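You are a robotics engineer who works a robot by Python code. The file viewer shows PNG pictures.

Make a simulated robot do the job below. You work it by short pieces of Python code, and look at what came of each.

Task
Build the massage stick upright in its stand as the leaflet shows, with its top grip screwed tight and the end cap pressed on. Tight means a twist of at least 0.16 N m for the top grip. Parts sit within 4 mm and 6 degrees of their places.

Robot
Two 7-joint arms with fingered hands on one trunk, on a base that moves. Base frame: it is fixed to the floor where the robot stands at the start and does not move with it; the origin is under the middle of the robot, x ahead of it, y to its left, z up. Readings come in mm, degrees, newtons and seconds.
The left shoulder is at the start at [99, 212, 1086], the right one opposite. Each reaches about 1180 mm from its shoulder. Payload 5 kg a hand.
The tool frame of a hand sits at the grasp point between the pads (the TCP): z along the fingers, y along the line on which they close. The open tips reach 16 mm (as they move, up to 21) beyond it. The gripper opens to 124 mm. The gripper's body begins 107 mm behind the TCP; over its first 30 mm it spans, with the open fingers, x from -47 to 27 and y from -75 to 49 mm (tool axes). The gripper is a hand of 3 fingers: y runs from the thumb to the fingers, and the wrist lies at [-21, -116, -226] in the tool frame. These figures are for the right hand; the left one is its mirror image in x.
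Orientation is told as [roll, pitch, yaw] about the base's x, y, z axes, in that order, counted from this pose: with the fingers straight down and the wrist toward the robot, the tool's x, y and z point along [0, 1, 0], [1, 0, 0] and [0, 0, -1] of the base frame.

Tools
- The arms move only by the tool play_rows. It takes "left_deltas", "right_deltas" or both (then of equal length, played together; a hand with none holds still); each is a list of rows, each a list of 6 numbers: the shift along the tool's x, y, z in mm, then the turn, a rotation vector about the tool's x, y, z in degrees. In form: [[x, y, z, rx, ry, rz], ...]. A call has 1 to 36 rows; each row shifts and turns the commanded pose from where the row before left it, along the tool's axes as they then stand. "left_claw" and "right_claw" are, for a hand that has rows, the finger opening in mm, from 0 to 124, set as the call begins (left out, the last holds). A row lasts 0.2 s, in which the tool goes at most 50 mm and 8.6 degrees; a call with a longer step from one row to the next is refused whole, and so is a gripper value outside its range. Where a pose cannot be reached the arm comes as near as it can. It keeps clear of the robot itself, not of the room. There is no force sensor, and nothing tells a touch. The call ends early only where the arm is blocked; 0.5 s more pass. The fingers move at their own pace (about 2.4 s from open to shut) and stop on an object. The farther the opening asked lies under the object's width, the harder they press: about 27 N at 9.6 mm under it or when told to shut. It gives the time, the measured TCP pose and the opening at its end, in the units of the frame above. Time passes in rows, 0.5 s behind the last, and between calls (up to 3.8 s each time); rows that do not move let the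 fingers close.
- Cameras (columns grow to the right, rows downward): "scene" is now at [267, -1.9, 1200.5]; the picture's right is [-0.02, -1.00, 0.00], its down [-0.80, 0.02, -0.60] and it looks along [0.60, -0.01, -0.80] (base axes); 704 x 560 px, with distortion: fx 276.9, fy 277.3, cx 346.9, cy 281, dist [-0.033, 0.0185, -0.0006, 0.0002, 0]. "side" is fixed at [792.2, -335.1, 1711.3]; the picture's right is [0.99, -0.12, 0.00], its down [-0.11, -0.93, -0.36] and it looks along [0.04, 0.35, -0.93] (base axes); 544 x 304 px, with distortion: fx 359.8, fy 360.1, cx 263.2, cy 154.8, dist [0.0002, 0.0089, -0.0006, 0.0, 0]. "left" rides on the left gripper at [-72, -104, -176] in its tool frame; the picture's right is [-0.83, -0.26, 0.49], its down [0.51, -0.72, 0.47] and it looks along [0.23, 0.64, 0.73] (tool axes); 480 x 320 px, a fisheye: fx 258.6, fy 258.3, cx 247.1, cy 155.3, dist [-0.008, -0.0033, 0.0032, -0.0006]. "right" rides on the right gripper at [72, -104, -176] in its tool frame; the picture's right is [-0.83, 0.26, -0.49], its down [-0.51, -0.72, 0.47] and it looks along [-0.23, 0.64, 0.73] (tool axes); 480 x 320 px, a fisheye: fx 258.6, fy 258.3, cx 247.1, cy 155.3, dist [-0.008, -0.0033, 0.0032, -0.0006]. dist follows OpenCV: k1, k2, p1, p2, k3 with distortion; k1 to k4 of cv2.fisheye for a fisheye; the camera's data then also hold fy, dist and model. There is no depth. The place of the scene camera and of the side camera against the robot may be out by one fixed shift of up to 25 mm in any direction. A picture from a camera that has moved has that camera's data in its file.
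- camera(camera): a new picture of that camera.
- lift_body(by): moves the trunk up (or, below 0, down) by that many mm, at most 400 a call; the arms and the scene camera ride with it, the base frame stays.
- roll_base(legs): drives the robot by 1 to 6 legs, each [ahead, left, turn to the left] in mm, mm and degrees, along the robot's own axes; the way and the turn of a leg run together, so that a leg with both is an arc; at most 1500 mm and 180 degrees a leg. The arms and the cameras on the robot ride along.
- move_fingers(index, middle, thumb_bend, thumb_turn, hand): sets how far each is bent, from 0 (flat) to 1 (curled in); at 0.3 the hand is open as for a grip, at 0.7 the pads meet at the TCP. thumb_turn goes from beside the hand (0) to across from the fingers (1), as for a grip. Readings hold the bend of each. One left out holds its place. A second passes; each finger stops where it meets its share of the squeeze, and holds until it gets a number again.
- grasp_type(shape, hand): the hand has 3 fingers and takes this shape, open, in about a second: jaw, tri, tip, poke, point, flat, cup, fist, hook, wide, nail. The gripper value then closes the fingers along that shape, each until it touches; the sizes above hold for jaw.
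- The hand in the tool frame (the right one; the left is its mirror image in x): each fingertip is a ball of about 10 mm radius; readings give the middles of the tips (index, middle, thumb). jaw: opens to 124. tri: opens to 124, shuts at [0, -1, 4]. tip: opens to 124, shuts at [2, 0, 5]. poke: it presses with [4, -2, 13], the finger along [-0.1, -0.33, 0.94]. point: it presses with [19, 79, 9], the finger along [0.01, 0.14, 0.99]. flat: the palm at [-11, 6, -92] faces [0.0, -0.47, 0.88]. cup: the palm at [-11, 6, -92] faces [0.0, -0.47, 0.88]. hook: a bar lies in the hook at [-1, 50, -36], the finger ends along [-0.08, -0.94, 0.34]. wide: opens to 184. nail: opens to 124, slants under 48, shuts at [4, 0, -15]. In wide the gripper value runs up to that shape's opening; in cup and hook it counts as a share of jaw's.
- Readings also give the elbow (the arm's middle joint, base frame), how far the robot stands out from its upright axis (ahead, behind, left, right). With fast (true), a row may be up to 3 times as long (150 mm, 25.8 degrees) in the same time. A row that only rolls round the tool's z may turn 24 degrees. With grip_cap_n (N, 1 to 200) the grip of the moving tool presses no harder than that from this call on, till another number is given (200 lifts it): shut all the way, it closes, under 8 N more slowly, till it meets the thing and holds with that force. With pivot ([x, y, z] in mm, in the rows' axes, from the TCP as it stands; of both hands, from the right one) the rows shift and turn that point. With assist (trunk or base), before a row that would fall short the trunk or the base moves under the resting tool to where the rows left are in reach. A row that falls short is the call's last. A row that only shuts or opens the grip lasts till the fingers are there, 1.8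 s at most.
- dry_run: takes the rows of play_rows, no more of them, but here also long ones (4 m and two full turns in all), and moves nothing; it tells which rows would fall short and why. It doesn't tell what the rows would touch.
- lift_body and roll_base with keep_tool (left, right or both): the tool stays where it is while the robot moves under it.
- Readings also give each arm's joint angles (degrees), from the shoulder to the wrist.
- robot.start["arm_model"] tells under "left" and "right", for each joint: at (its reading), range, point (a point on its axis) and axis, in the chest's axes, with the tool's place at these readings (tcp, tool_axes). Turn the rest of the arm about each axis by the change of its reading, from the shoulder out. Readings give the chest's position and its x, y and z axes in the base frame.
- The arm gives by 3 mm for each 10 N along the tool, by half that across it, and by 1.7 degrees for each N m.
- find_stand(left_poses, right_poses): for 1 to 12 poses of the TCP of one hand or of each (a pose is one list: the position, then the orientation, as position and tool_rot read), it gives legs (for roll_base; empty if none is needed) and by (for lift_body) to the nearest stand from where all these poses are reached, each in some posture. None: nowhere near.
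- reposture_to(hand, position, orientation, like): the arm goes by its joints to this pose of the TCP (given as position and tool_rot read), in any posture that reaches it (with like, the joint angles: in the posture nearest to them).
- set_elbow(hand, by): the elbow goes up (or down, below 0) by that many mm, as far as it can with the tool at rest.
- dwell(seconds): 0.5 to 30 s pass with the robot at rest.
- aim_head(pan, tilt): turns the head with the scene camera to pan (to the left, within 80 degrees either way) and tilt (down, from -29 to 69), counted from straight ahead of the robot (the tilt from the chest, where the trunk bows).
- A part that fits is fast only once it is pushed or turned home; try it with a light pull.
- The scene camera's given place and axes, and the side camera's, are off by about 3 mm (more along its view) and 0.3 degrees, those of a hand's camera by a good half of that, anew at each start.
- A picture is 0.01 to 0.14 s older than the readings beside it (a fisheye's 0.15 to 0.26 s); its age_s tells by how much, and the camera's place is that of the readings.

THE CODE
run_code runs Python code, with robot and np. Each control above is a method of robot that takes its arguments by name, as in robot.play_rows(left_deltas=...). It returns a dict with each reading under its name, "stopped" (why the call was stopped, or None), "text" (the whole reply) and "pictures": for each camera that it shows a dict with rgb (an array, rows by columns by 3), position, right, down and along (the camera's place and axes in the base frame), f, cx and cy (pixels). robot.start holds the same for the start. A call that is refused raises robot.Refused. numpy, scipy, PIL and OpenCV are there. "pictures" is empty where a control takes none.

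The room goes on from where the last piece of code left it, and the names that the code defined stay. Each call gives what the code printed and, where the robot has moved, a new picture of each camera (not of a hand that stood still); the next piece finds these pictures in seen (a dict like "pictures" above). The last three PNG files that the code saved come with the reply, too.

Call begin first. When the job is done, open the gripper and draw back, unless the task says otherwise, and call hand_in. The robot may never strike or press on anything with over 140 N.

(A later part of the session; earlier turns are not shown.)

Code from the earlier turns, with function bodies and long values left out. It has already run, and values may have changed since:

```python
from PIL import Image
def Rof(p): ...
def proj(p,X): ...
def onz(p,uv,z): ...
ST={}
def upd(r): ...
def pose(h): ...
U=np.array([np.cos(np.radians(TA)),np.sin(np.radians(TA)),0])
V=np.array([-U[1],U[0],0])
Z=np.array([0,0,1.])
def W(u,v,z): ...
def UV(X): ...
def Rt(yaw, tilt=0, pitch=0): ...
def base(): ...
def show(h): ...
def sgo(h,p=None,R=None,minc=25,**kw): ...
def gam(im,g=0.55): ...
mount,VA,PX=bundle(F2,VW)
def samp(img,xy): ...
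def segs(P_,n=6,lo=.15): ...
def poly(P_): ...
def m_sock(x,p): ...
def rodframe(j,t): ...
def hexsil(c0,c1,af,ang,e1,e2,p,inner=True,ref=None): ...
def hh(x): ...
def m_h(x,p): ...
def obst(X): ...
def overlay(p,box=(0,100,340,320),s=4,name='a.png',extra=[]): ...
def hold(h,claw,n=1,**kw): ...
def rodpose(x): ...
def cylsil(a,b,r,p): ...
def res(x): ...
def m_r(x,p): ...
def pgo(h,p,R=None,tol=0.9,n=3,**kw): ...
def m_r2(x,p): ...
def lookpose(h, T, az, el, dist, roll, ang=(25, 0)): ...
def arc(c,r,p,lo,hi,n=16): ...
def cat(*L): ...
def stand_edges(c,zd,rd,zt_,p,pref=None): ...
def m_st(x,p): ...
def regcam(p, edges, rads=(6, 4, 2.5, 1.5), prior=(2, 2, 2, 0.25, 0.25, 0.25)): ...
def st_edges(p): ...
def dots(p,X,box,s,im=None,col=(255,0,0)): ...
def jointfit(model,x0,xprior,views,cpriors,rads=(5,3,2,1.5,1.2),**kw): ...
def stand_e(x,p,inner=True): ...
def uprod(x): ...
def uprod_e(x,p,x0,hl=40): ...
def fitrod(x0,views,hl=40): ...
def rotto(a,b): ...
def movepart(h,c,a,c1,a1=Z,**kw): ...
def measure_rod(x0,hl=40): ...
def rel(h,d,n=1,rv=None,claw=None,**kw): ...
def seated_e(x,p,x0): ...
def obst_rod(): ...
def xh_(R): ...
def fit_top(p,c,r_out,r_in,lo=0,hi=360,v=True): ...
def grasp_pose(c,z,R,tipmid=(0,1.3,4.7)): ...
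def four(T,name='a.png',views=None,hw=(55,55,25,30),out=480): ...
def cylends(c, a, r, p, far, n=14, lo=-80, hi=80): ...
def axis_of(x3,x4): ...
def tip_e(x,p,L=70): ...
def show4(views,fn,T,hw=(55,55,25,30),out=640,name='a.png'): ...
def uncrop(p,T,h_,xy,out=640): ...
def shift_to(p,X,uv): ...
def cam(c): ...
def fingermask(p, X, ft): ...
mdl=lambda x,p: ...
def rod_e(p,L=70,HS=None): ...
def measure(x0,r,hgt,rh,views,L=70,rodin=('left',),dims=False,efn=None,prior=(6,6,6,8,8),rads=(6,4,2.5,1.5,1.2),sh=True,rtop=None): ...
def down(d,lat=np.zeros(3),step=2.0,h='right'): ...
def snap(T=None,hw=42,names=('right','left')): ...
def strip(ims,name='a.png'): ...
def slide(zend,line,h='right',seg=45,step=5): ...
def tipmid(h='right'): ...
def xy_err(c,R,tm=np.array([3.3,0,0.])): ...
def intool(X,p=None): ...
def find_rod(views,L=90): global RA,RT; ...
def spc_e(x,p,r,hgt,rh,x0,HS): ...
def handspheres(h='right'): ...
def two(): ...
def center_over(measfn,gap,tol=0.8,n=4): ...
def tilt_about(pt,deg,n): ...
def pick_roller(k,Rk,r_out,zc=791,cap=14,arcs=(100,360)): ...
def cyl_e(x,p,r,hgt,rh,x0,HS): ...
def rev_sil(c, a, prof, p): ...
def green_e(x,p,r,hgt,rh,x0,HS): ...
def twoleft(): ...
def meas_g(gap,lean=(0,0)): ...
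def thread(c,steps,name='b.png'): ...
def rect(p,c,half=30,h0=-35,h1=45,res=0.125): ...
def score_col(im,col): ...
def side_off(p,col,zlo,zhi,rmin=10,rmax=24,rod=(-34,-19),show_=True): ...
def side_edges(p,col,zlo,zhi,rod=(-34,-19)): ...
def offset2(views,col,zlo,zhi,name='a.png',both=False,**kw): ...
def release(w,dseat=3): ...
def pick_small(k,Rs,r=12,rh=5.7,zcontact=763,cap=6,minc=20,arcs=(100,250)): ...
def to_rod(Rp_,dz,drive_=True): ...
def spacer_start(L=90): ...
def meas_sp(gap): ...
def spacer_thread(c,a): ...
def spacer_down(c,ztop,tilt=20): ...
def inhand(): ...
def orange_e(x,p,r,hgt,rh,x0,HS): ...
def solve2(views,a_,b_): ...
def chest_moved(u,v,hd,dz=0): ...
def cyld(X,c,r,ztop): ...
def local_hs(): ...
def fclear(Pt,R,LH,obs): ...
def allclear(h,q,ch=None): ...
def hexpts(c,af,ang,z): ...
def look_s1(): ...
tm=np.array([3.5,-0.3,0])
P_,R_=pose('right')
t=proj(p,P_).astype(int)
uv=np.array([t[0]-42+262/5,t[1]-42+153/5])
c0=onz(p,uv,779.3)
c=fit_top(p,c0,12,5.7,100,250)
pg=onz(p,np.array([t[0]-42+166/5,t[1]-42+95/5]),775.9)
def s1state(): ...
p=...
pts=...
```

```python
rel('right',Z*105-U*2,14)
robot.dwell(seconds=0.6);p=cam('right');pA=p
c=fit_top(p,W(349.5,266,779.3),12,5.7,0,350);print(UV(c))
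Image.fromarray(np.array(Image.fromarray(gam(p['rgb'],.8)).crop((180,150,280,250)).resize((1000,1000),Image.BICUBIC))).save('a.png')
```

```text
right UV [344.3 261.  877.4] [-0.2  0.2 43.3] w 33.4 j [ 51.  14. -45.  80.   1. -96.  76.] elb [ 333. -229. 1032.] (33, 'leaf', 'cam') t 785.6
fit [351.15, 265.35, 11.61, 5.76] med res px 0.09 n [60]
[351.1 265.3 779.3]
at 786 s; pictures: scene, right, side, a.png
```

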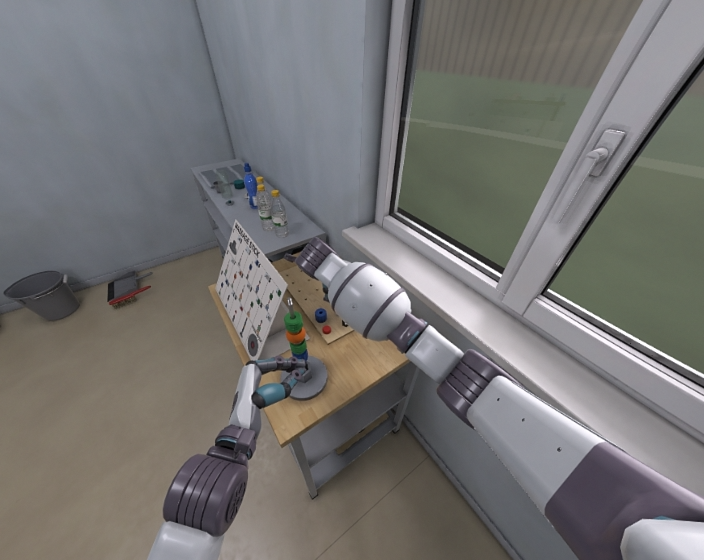

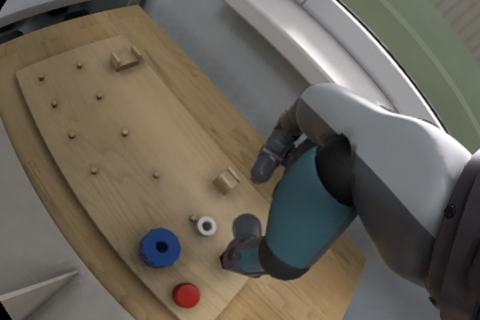

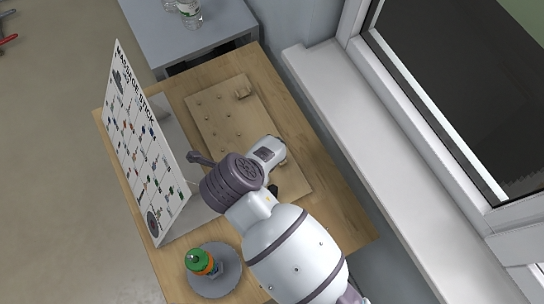

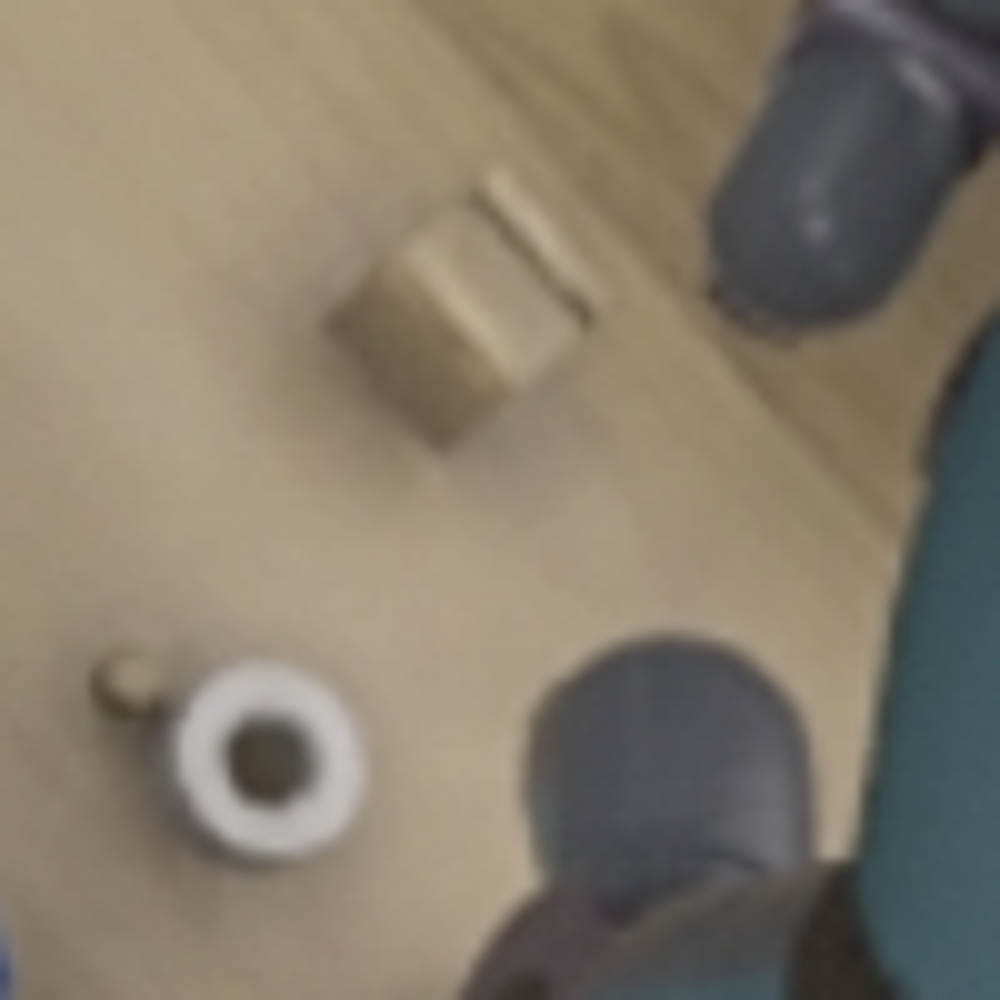

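```python
def px(x,y): return np.array([180+x/10-0.5,150+y/10-0.5])
b0=onz(p,px(322,322),769.5);b1_=onz(p,px(445,455),769.5);print(UV(b0),UV(b1_))
for z in (785,790,795,800): print(z,UV(onz(p,px(400,255),z)),UV(onz(p,px(510,385),z)),UV(onz(p,px(495,160),z)),UV(onz(p,px(610,295),z)))
PX['s1']=c.copy()
PX['b1']=fit_top(p,PX['b1']+U*8,19.5,5.9,0,350);print(UV(PX['b1']))
vs=[p,cam('scene'),cam('left'),cam('side')]
ims=[]
for q_ in vs:
    g=W(344,214,855.6);pts=np.vstack([arc(g,9,q_,0,350,12)[0],arc(W(344,214,769.5),15,q_,0,350,12)[0]]);cc=proj(q_,g-Z*45).astype(int)
    ims.append(dots(q_,pts,(cc[0]-35,cc[1]-35,cc[0]+35,cc[1]+35),6))
strip(ims)
```

```text
[404.3 301.  769.5] [404.7 277.1 769.5]
785 [410.1 300.4 785. ] [409.3 278.6 785. ] [432.  301.9 785. ] [431.2 278.2 785. ]
790 [406.6 300.2 790. ] [405.8 278.8 790. ] [428.1 301.6 790. ] [427.3 278.4 790. ]
795 [403.1 300.  795. ] [402.3 279.  795. ] [424.2 301.4 795. ] [423.4 278.6 795. ]
800 [399.6 299.8 800. ] [398.8 279.2 800. ] [420.3 301.2 800. ] [419.5 278.8 800. ]
fit [285.86, 283.53, 19.11, 5.7] med res px 0.16 n [60]
[285.9 283.5 805.6]
at 786 s; pictures: a.png
```

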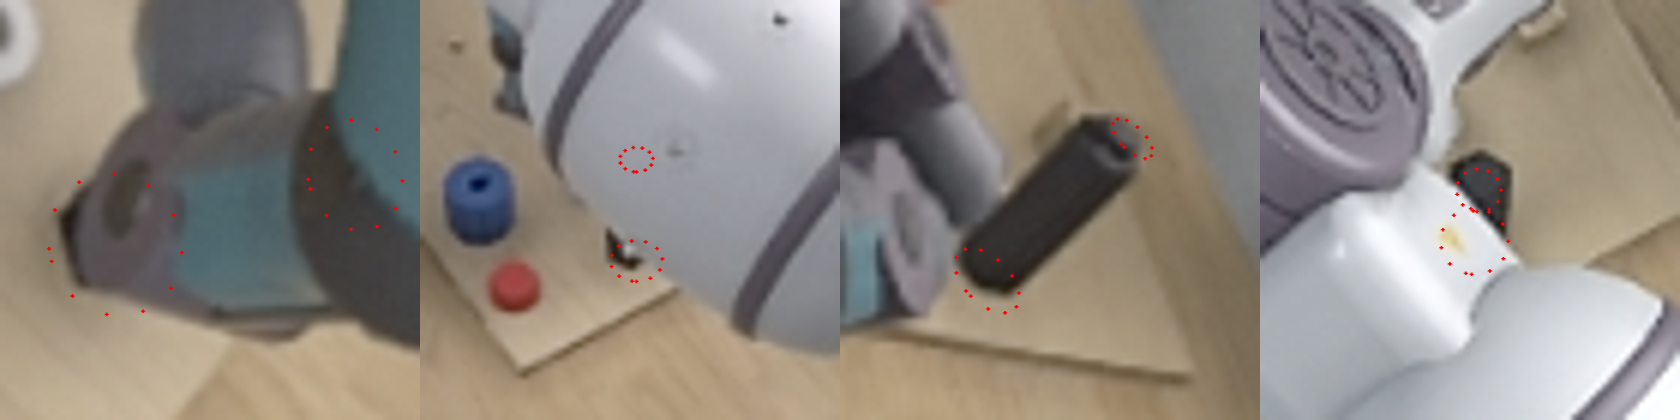

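```python
PX['grip']=W(343,215.5,855.6);PX['red']=PX['red']+U*7-V*1
rel('right',Z*15,2)
upd(robot.grasp_type(shape='tip',hand='right'));hold('right',34,3,grip_cap_n=6)
sgo('right',None,Rt(48,0),sdeg=1.5,minc=12)
robot.dwell(seconds=0.6);p=cam('left');P_,R_=pose('right')
pts=[P_+R_@np.array(x) for x in ST['right_fingertips']]
c_=proj(p,P_+Z*50).astype(int)
strip([dots(p,np.array(pts),(c_[0]-45,c_[1]-45,c_[0]+45,c_[1]+45),7),np.array(Image.fromarray(gam(cam('right')['rgb'],.8)).crop((170,130,350,310)).resize((630,630),Image.BICUBIC))])
```

```text
right UV [343.2 262.9 892.3] [-0.2  0.1 43.3] w 33.4 j [ 52.  14. -44.  81.   1. -97.  76.] elb [ 331. -226. 1038.] (39, 'leaf', 'cam') t 787.0
w 32.8 [[1.3, 27.3, 5.1], [-13.5, -4.2, -57.0], [-0.4, -27.1, 4.7]]
right UV [342.3 263.2 893.7] [-0.2 -0.1 47.7] w 34.6 j [ 52.  15. -45.  83.   2. -95.  72.] elb [ 341. -233. 1037.] (37, 'leaf', 'cam') t 792.1
at 793 s; pictures: scene, right, side, a.png
```

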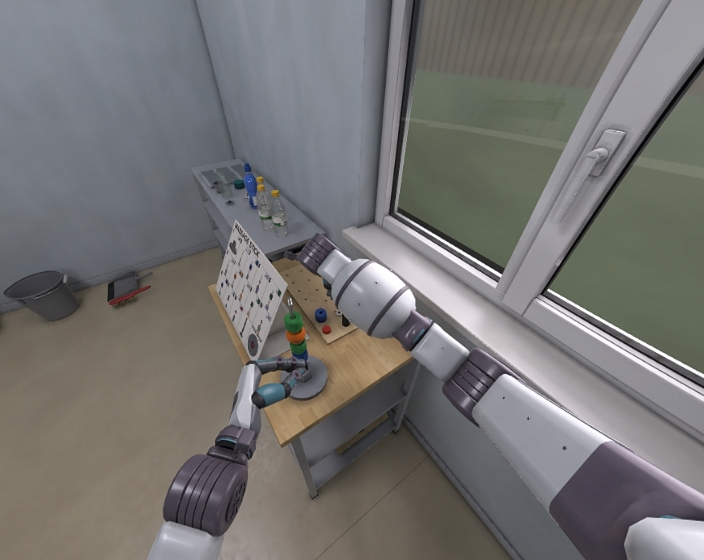

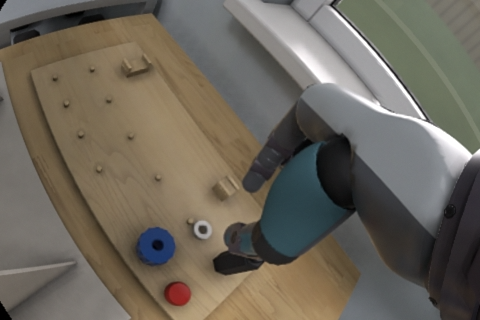

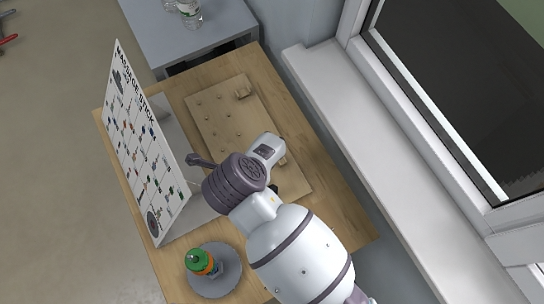

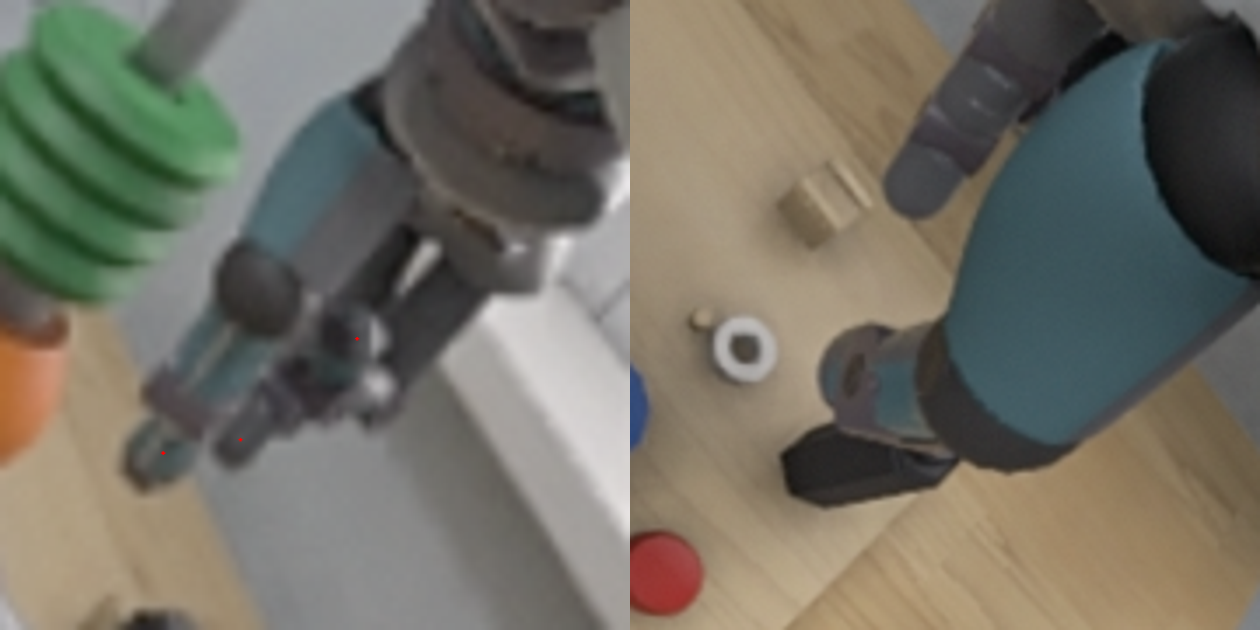

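```python
Rs=Rt(48,0);tm=np.array([0.8,0,0])
p=cam('right');c=fit_top(p,PX['s1'],12,5.7,0,350)
e=down(pose('right')[0][2]-880,xy_err(c,Rs,tm),step=3)
e=down(pose('right')[0][2]-815,xy_err(c,Rs,tm)*0.7,step=5)
ims=[]
for zt in (797,788):
    robot.dwell(seconds=0.5);p=cam('right');c=fit_top(p,c,12,5.7,100,250);off=intool(c)-tm;print('offset in tool',off[:2])
    lat=pose('right')[1]@np.r_[off[:2],0]*0.7;lat[2]=0
    e=down(pose('right')[0][2]-zt,lat);ims.append(snap(names=('right',)))
p=cam('right');c=fit_top(p,c,12,5.7,100,250);print(intool(c)-tm)
strip(ims);Image.fromarray(look_s1()).save('b.png')
```

```text
fit [350.39, 265.85, 11.6, 5.82] med res px 0.1 n [60]
down 13.700000000000045 err uvz [ 1.7 -2.8 -1.3] at [352.5 262.3 878.7] [-0.2, -0.1, 47.7] w 34.6
down 63.700000000000045 err uvz [-0.6  1.6 -1.5] at [350.6 265.9 813.5] [-0.2, -0.1, 47.7] w 34.6
fit [349.65, 265.47, 12.13, 5.61] med res px 0.1 n [58]
offset in tool [-0.6 -1.1]
down 16.5 err uvz [-1.8 -1.3  3.6] at [348.4 263.9 800.6] [-0.2, -0.1, 47.7] w 34.6
fit [349.47, 266.09, 12.0, 5.7] med res px 0.09 n [60]
offset in tool [0.7 1.9]
down 12.600000000000023 err uvz [ 0.9  0.9 -1.2] at [350.2 265.9 786.8] [-0.2, -0.1, 47.7] w 34.6
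fit [350.43, 267.28, 12.01, 5.59] med res px 0.12 n [60]
[0.4 0.8 7.5]
at 803 s; pictures: scene, right, side, a.png, b.png
```

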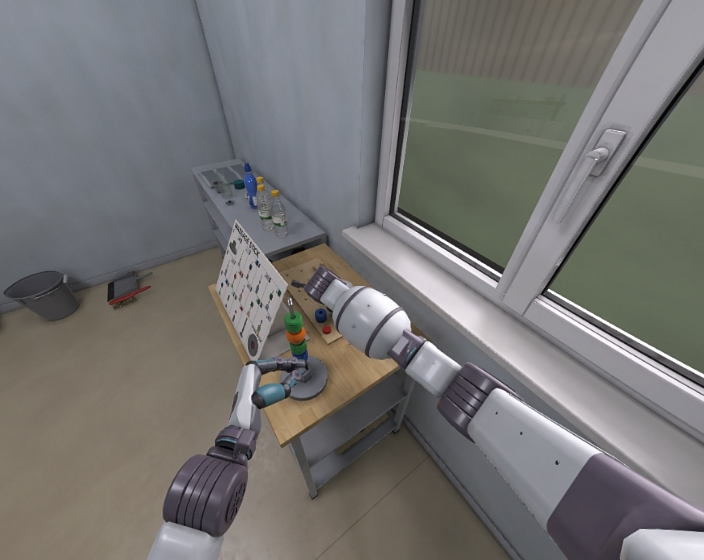

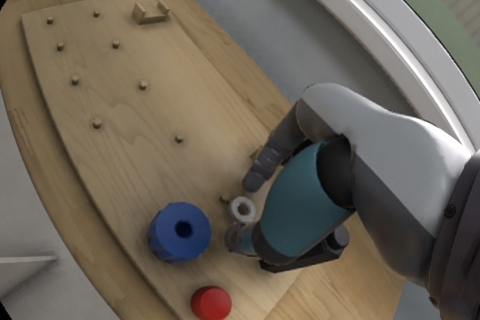

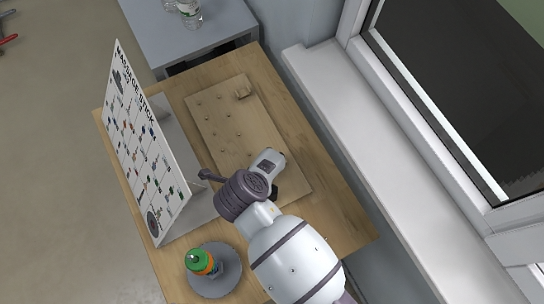

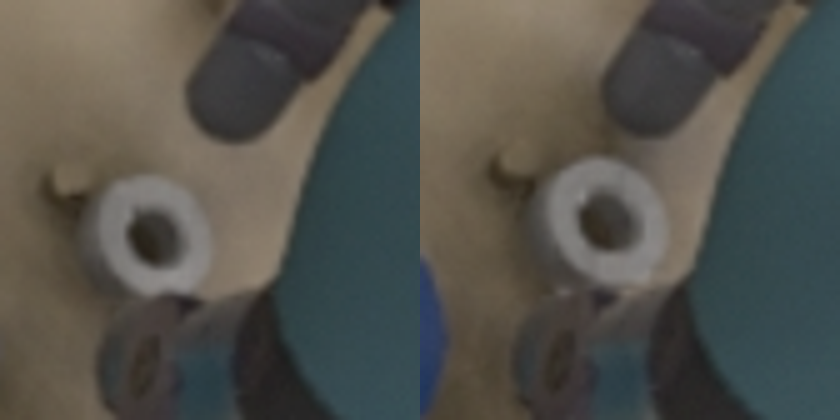

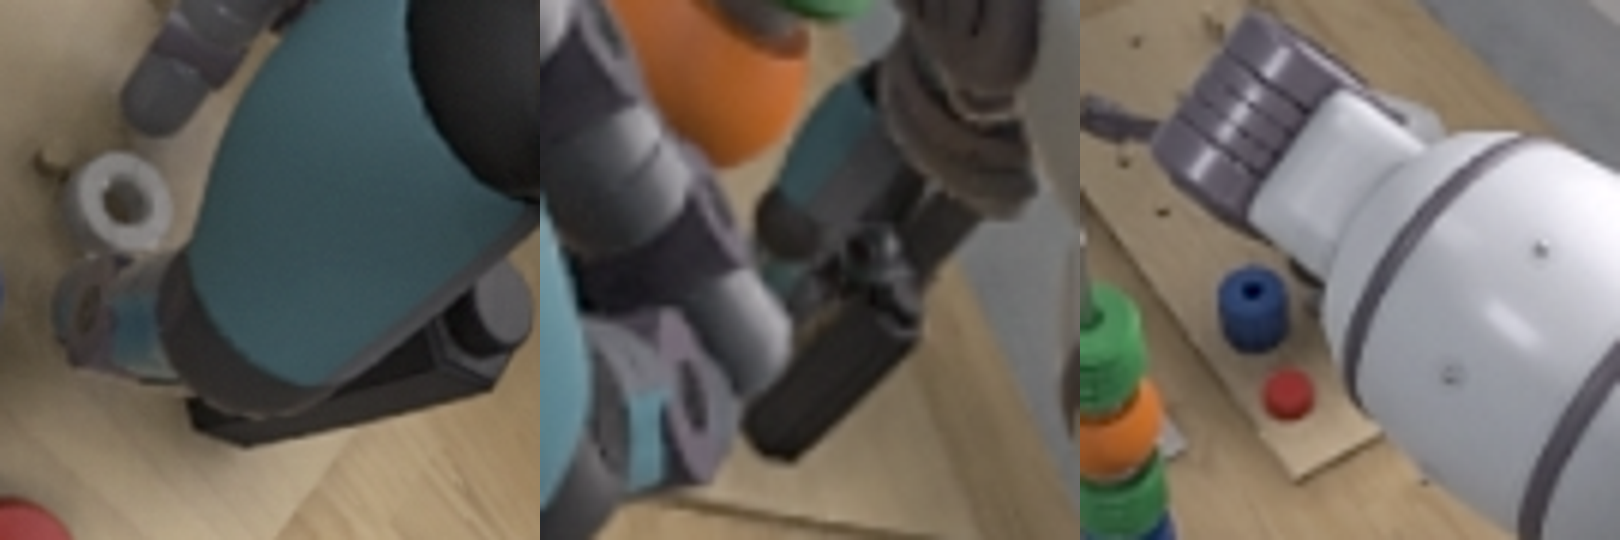

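```python
down(2.5,step=1.25);down(2,step=1);ims=[snap(names=('right',))]
hold('right',0,3,grip_cap_n=5);ims.append(snap(names=('right',)))
rel('right',Z*13,3);ims.append(snap(names=('right',)));print(ST['right_fingertips'])
strip(ims)
```

```text
down 2.5 err uvz [0.1 0.2 2.3] at [350.3 266.  786.6] [0.1, -0.3, 47.7] w 34.9
down 2 err uvz [1.2 0.6 2.1] at [351.5 266.6 786.7] [0.0, -0.5, 47.6] w 33.2
w 15.9 [[2.3, 19.7, 5.6], [-13.5, -4.2, -57.0], [-0.5, -19.8, 3.8]]
right UV [351.1 268.  795.7] [ 0.  -0.3 47.8] w 0.0 j [ 49.  13. -47.  73.  -0. -84.  75.] elb [ 321. -242. 1021.] (30, 'leaf', 'fore') t 809.0
[[3.4, 6.9, 6.2], [-13.1, -3.6, -56.6], [0.6, -9.7, 4.4]]
at 810 s; pictures: scene, right, side, a.png
```

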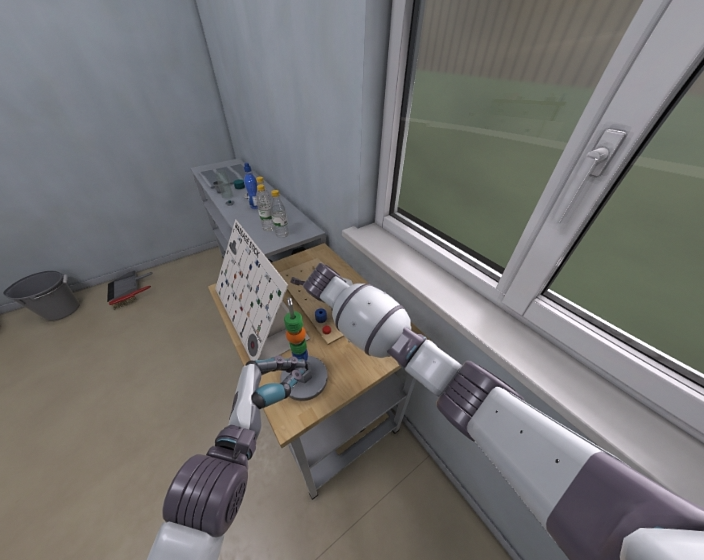

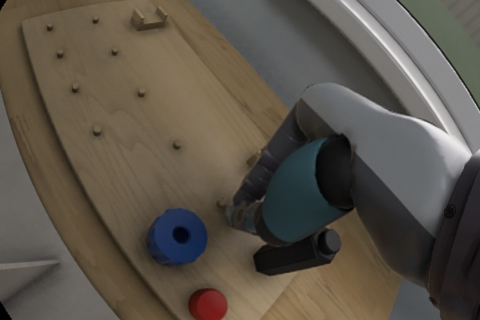

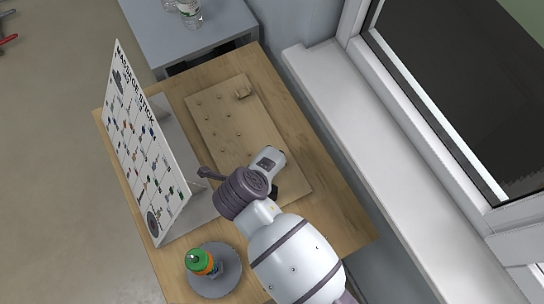

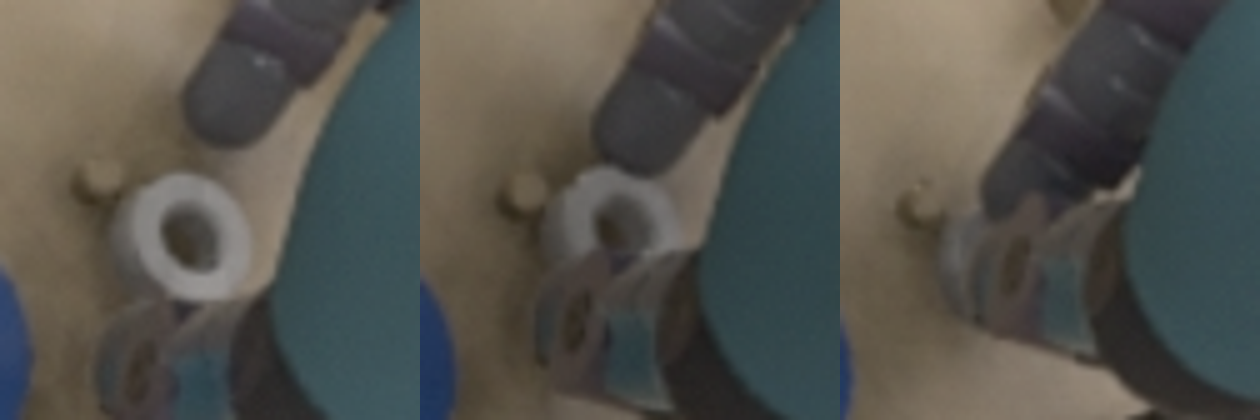

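```python
rel('right',Z*115,14)
upd(robot.grasp_type(shape='tri',hand='right'));hold('right',46,3,grip_cap_n=14)
Rg=Rt(48,0)
sgo('right',W(362,195,915),Rg,smm=8,minc=15)
robot.dwell(seconds=0.6);p=cam('right');cc=proj(p,W(343,215.5,820)).astype(int);print(cc)
Image.fromarray(np.array(Image.fromarray(gam(p['rgb'],.6)).crop((cc[0]-70,cc[1]-70,cc[0]+70,cc[1]+70)).resize((980,980),Image.BICUBIC))).save('a.png')
```

```text
right UV [350.  267.9 910.1] [ 0.  -0.2 47.8] w 0.0 j [ 53.  15. -44.  83.   3. -96.  72.] elb [ 345. -225. 1042.] (52, 'leaf', 'cam') t 813.7
w 45.1 [[12.9, 33.9, 5.4], [-11.7, 33.2, 4.8], [0.1, -33.0, 4.4]]
right UV [362.1 194.2 913.8] [ 0.1 -0.3 47.8] w 45.7 j [  48.   22.  -43.   96.    5. -100.   72.] elb [ 378. -290. 1025.] (54, 'rod', 'fore') t 819.8
[181 225]
at 820 s; pictures: scene, right, side, a.png
```

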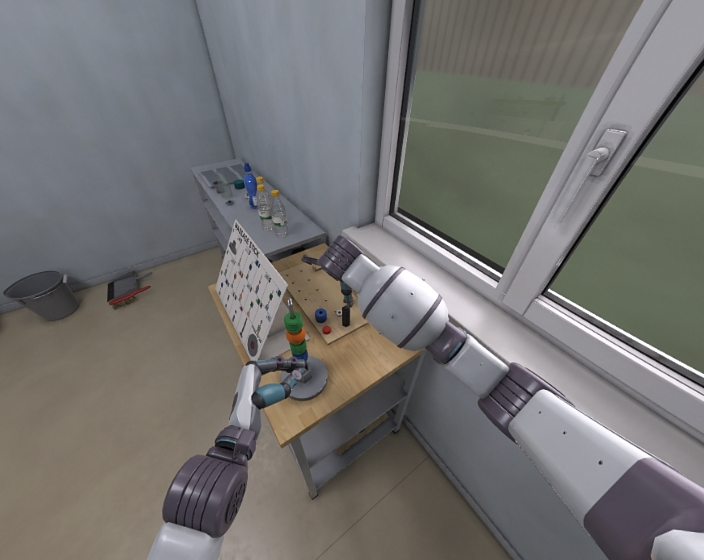

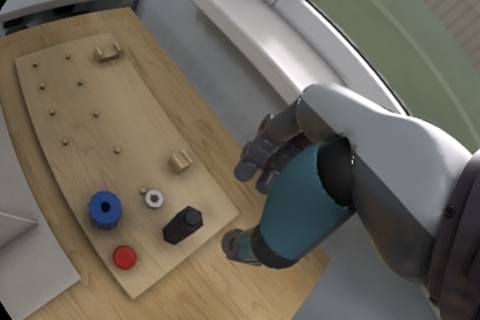

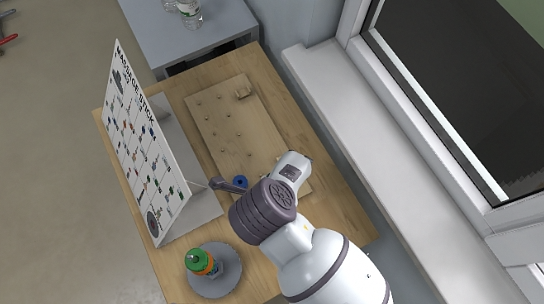

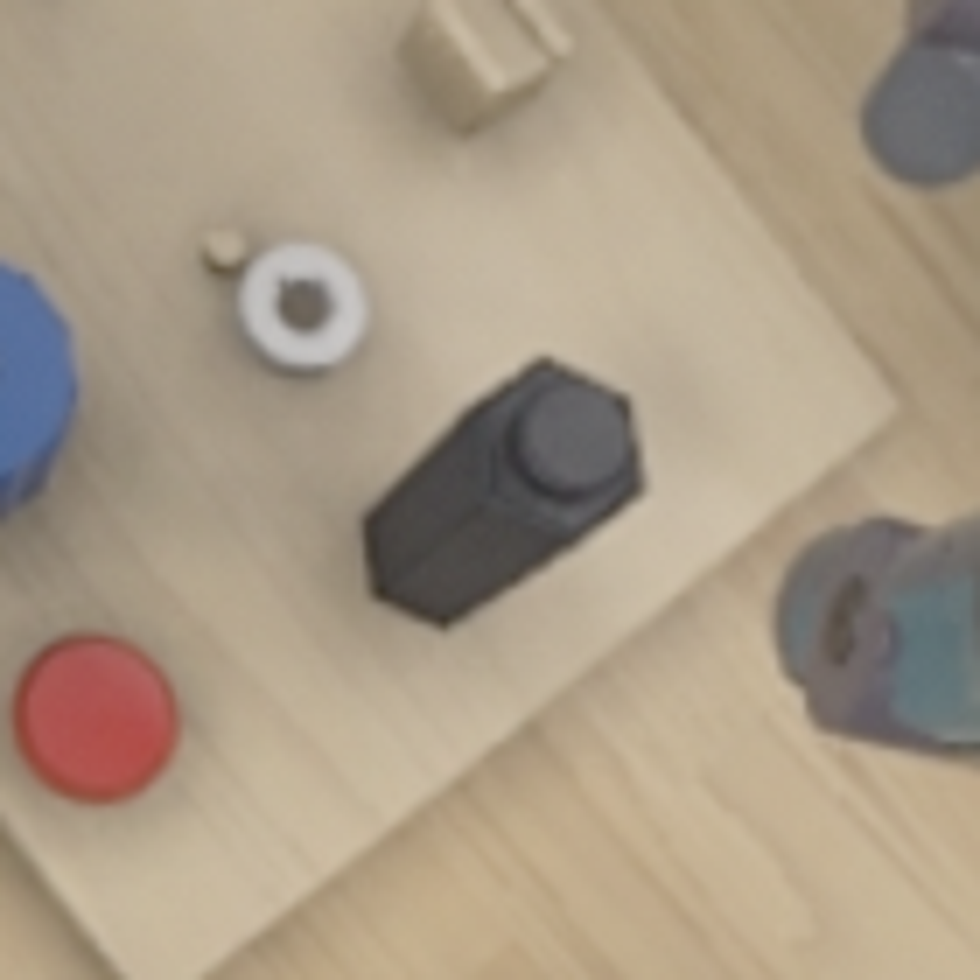

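```python
from scipy.optimize import least_squares
def pxx(x,y): return np.array([cc[0]-70+x/7-0.5,cc[1]-70+y/7-0.5])
top={1:(545,357),0:(628,398),-1:(646,490),-2:(567,542)};bot={2:(362,525),3:(368,595),4:(443,631)}
def res(x):
    r=[]
    for D_,z in((top,x[4]),(bot,769.5)):
        H=hexpts(x[:2],x[3],x[2],z)
        for i,uv in D_.items(): r+=list(proj(p,H[i%6])-pxx(*uv))
    r+=list(proj(p,W(x[0],x[1],x[5]))-pxx(575,440));return np.array(r)
s=least_squares(res,[343,215.5,0,25.6,846,856]);print(s.x,np.abs(s.fun).max());GX=s.x
for uv in [(900,405),(170,980)]: print('tray',UV(onz(p,pxx(*uv),769.5)))
print('red',UV(onz(p,pxx(98,712),786)))
pts=np.vstack([hexpts(GX[:2],GX[3],GX[2],GX[4]),hexpts(GX[:2],GX[3],GX[2],769.5),arc(W(GX[0],GX[1],GX[5]),8.5,p,0,350,18)[0]])
ims=[]
for q_ in [p,cam('scene'),cam('left')]:
    c_=proj(q_,W(GX[0],GX[1],815)).astype(int);ims.append(dots(q_,pts,(c_[0]-30,c_[1]-30,c_[0]+30,c_[1]+30),8))
strip(ims)
```

```text
[344.3 215.4  -2.3  24.7 847.4 854.1] 0.8197224976813686
tray [447.8 179.6 769.5]
tray [255.8 184.8 769.5]
red [273.9 227.4 786. ]
at 820 s; pictures: a.png
```

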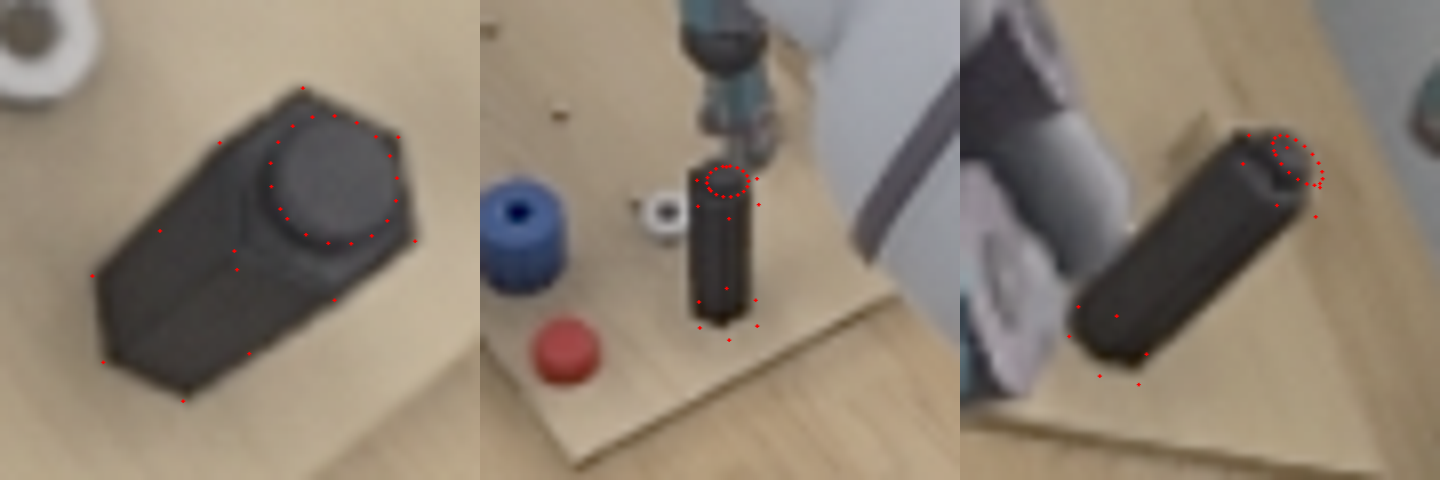

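```python
Rg=Rt(49,0);G=W(GX[0],GX[1]+0.5,855)
Pg=grasp_pose(G,822,Rg,(0,0.7,4.7))
sgo('right',Pg+Z*55,Rg,smm=6,minc=15)
def gsnap(z=835,hw=50):
    robot.dwell(seconds=0.5);ims=[]
    for n,h_ in(('right',hw),('left',32),('scene',28)):
        p=cam(n);P_=pose('right')[0];c=proj(p,P_).astype(int)
        ims.append(np.array(Image.fromarray(gam(p['rgb'],.7)).crop((c[0]-h_,c[1]-h_,c[0]+h_,c[1]+h_)).resize((420,420),Image.BICUBIC)))
    return np.vstack(ims)
ims=[gsnap()]
for zt_ in (25,0):
    p0=pose('right')[0];e=down(p0[2]-Pg[2]-zt_,np.r_[(Pg-p0)[:2],0]*0.8,step=3.5);ims.append(gsnap())
strip(ims)
```

```text
right UV [343.9 216.8 883.9] [-0.2  0.7 49.2] w 45.7 j [ 48.  19. -44.  91.   4. -96.  72.] elb [ 360. -275. 1018.] (35, 'rod', 'fore') t 822.3
down 32.19999999999993 err uvz [ 0.3 -1.   0.3] at [344.  214.8 852. ] [-0.2, 0.7, 49.2] w 45.7
down 25.299999999999955 err uvz [-0.7 -1.4 -1.1] at [343.1 214.1 825.6] [-0.2, 0.7, 49.2] w 45.7
at 828 s; pictures: scene, right, side, a.png
```

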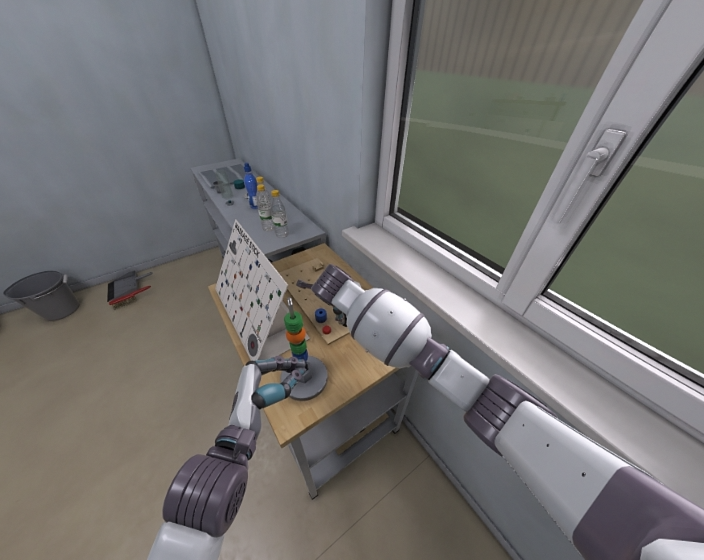

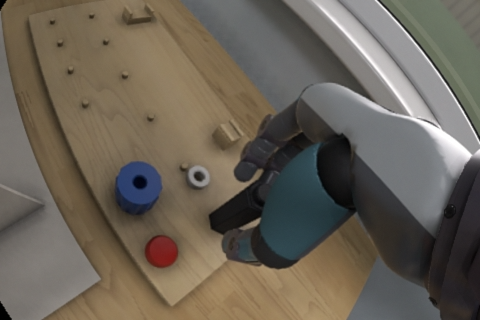

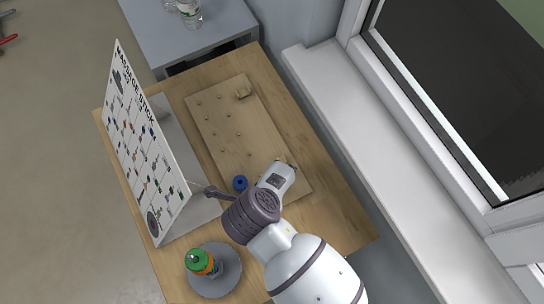

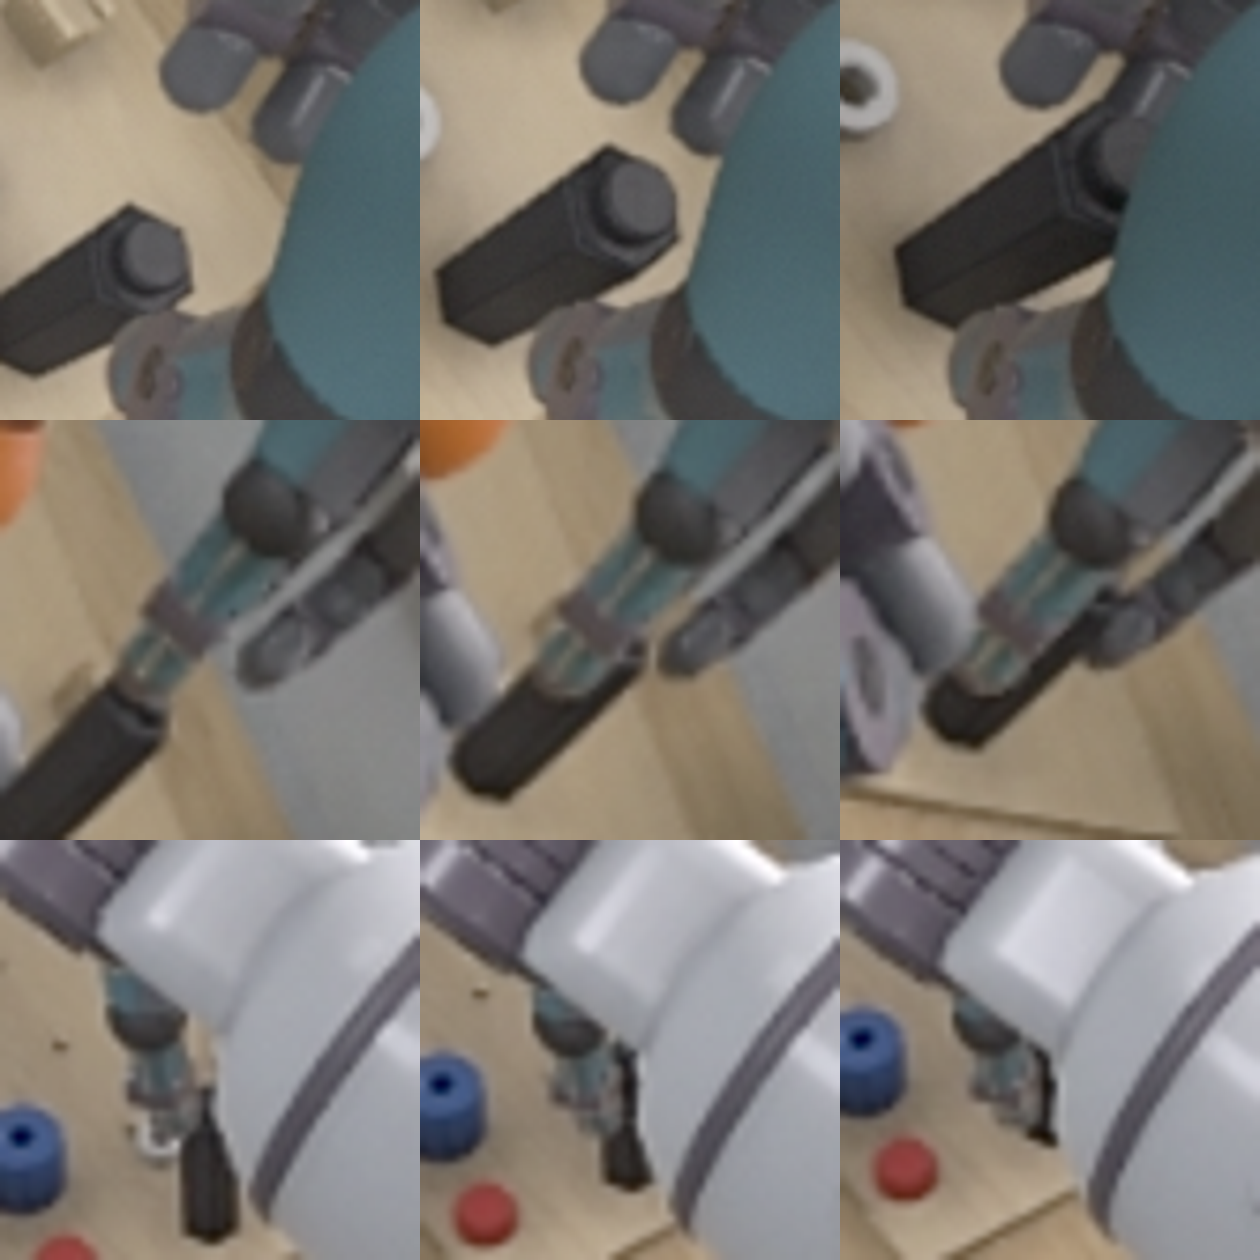

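```python
hold('right',30,2);hold('right',0,3,grip_cap_n=7);ims=[gsnap()]
hold('right',0,2,grip_cap_n=14);ims.append(gsnap())
rel('right',Z*15,4);ims.append(gsnap());print(ST['right_fingertips'])
strip(ims)
```

```text
w 29.1 [[12.2, 25.0, 5.1], [-13.0, 25.0, 5.1], [0.0, -26.8, 4.0]]
w 21.7 [[12.2, 20.4, 4.7], [-12.4, 17.9, 4.5], [-0.3, -21.1, 3.4]]
w 17.9 [[12.2, 19.9, 4.7], [-12.2, 17.2, 5.5], [0.7, -20.9, 3.9]]
right UV [343.5 215.3 840.6] [-0.1  0.7 49.2] w 17.9 j [ 46.  19. -45.  88.   2. -92.  74.] elb [ 350. -285. 1011.] (33, 'leaf', 'cam') t 833.8
[[12.2, 19.9, 4.7], [-12.2, 17.2, 5.5], [1.1, -20.7, 4.2]]
at 834 s; pictures: scene, right, side, a.png
```

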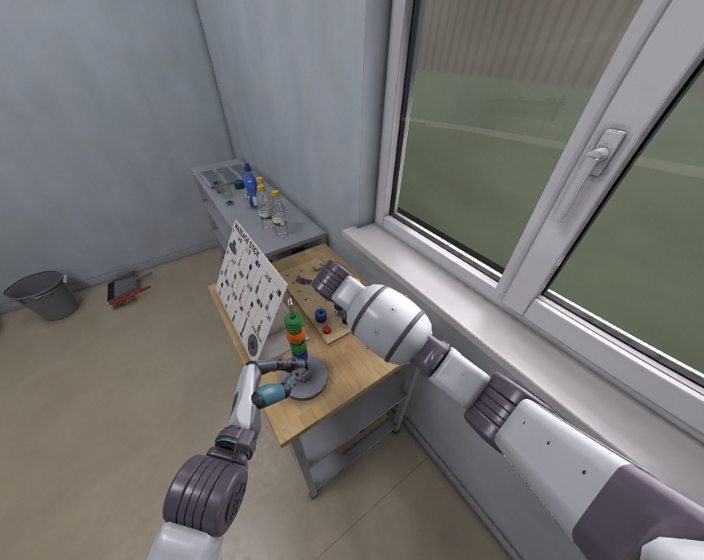

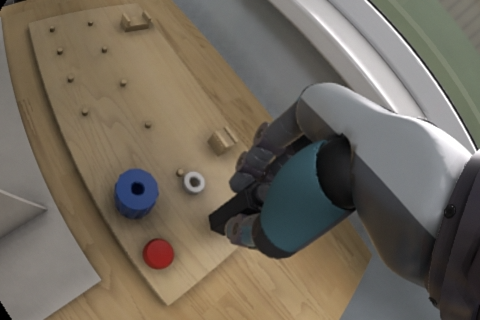

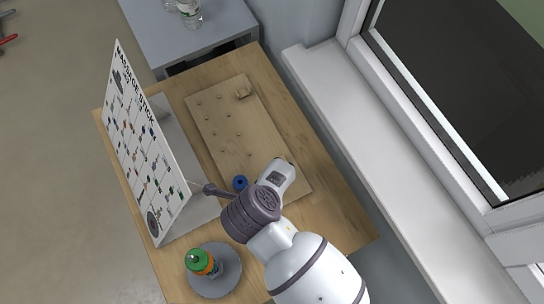

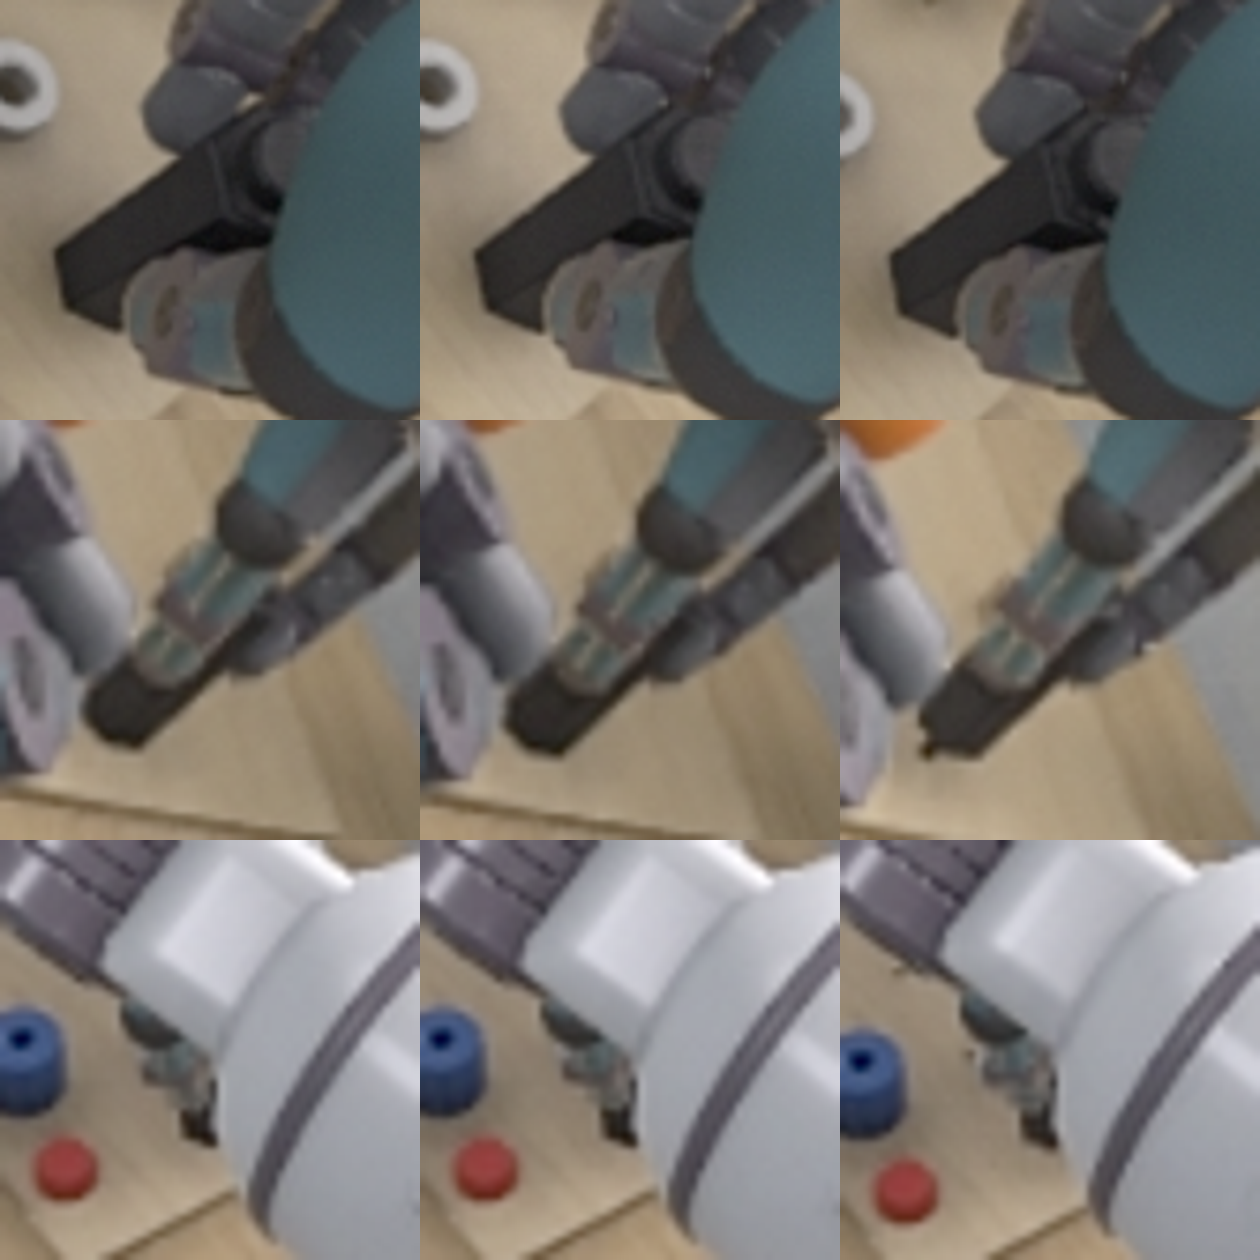

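```python
rel('right',Z*5,2)
sgo('right',W(409,217,845),None,smm=6,minc=15);ims=[gsnap()]
down(14,step=2.5);down(4,step=1);ims.append(gsnap())
down(2.5,step=1.25);ims.append(gsnap())
strip(ims)
```

```text
right UV [342.8 215.7 844.9] [-0.1  0.7 49.2] w 17.9 j [ 46.  19. -45.  88.   3. -92.  73.] elb [ 352. -284. 1013.] (31, 'leaf', 'cam') t 835.0
right UV [409.6 216.1 844.7] [-0.1  0.7 49.2] w 18.7 j [ 47.  22. -43.  84.   6. -88.  70.] elb [ 376. -291. 1026.] (84, 'sill', 'hand') t 838.0
down 14 err uvz [-1.4  0.1  0.8] at [408.1 216.2 831.5] [-0.1, 0.7, 49.2] w 17.1
down 4 err uvz [0.8 0.6 1. ] at [408.9 216.8 828.5] [-0.1, 0.7, 49.2] w 18.7
down 2.5 err uvz [-0.1 -0.3  0.6] at [408.8 216.5 826.6] [-0.1, 0.7, 49.2] w 18.7
at 843 s; pictures: scene, right, side, a.png
```

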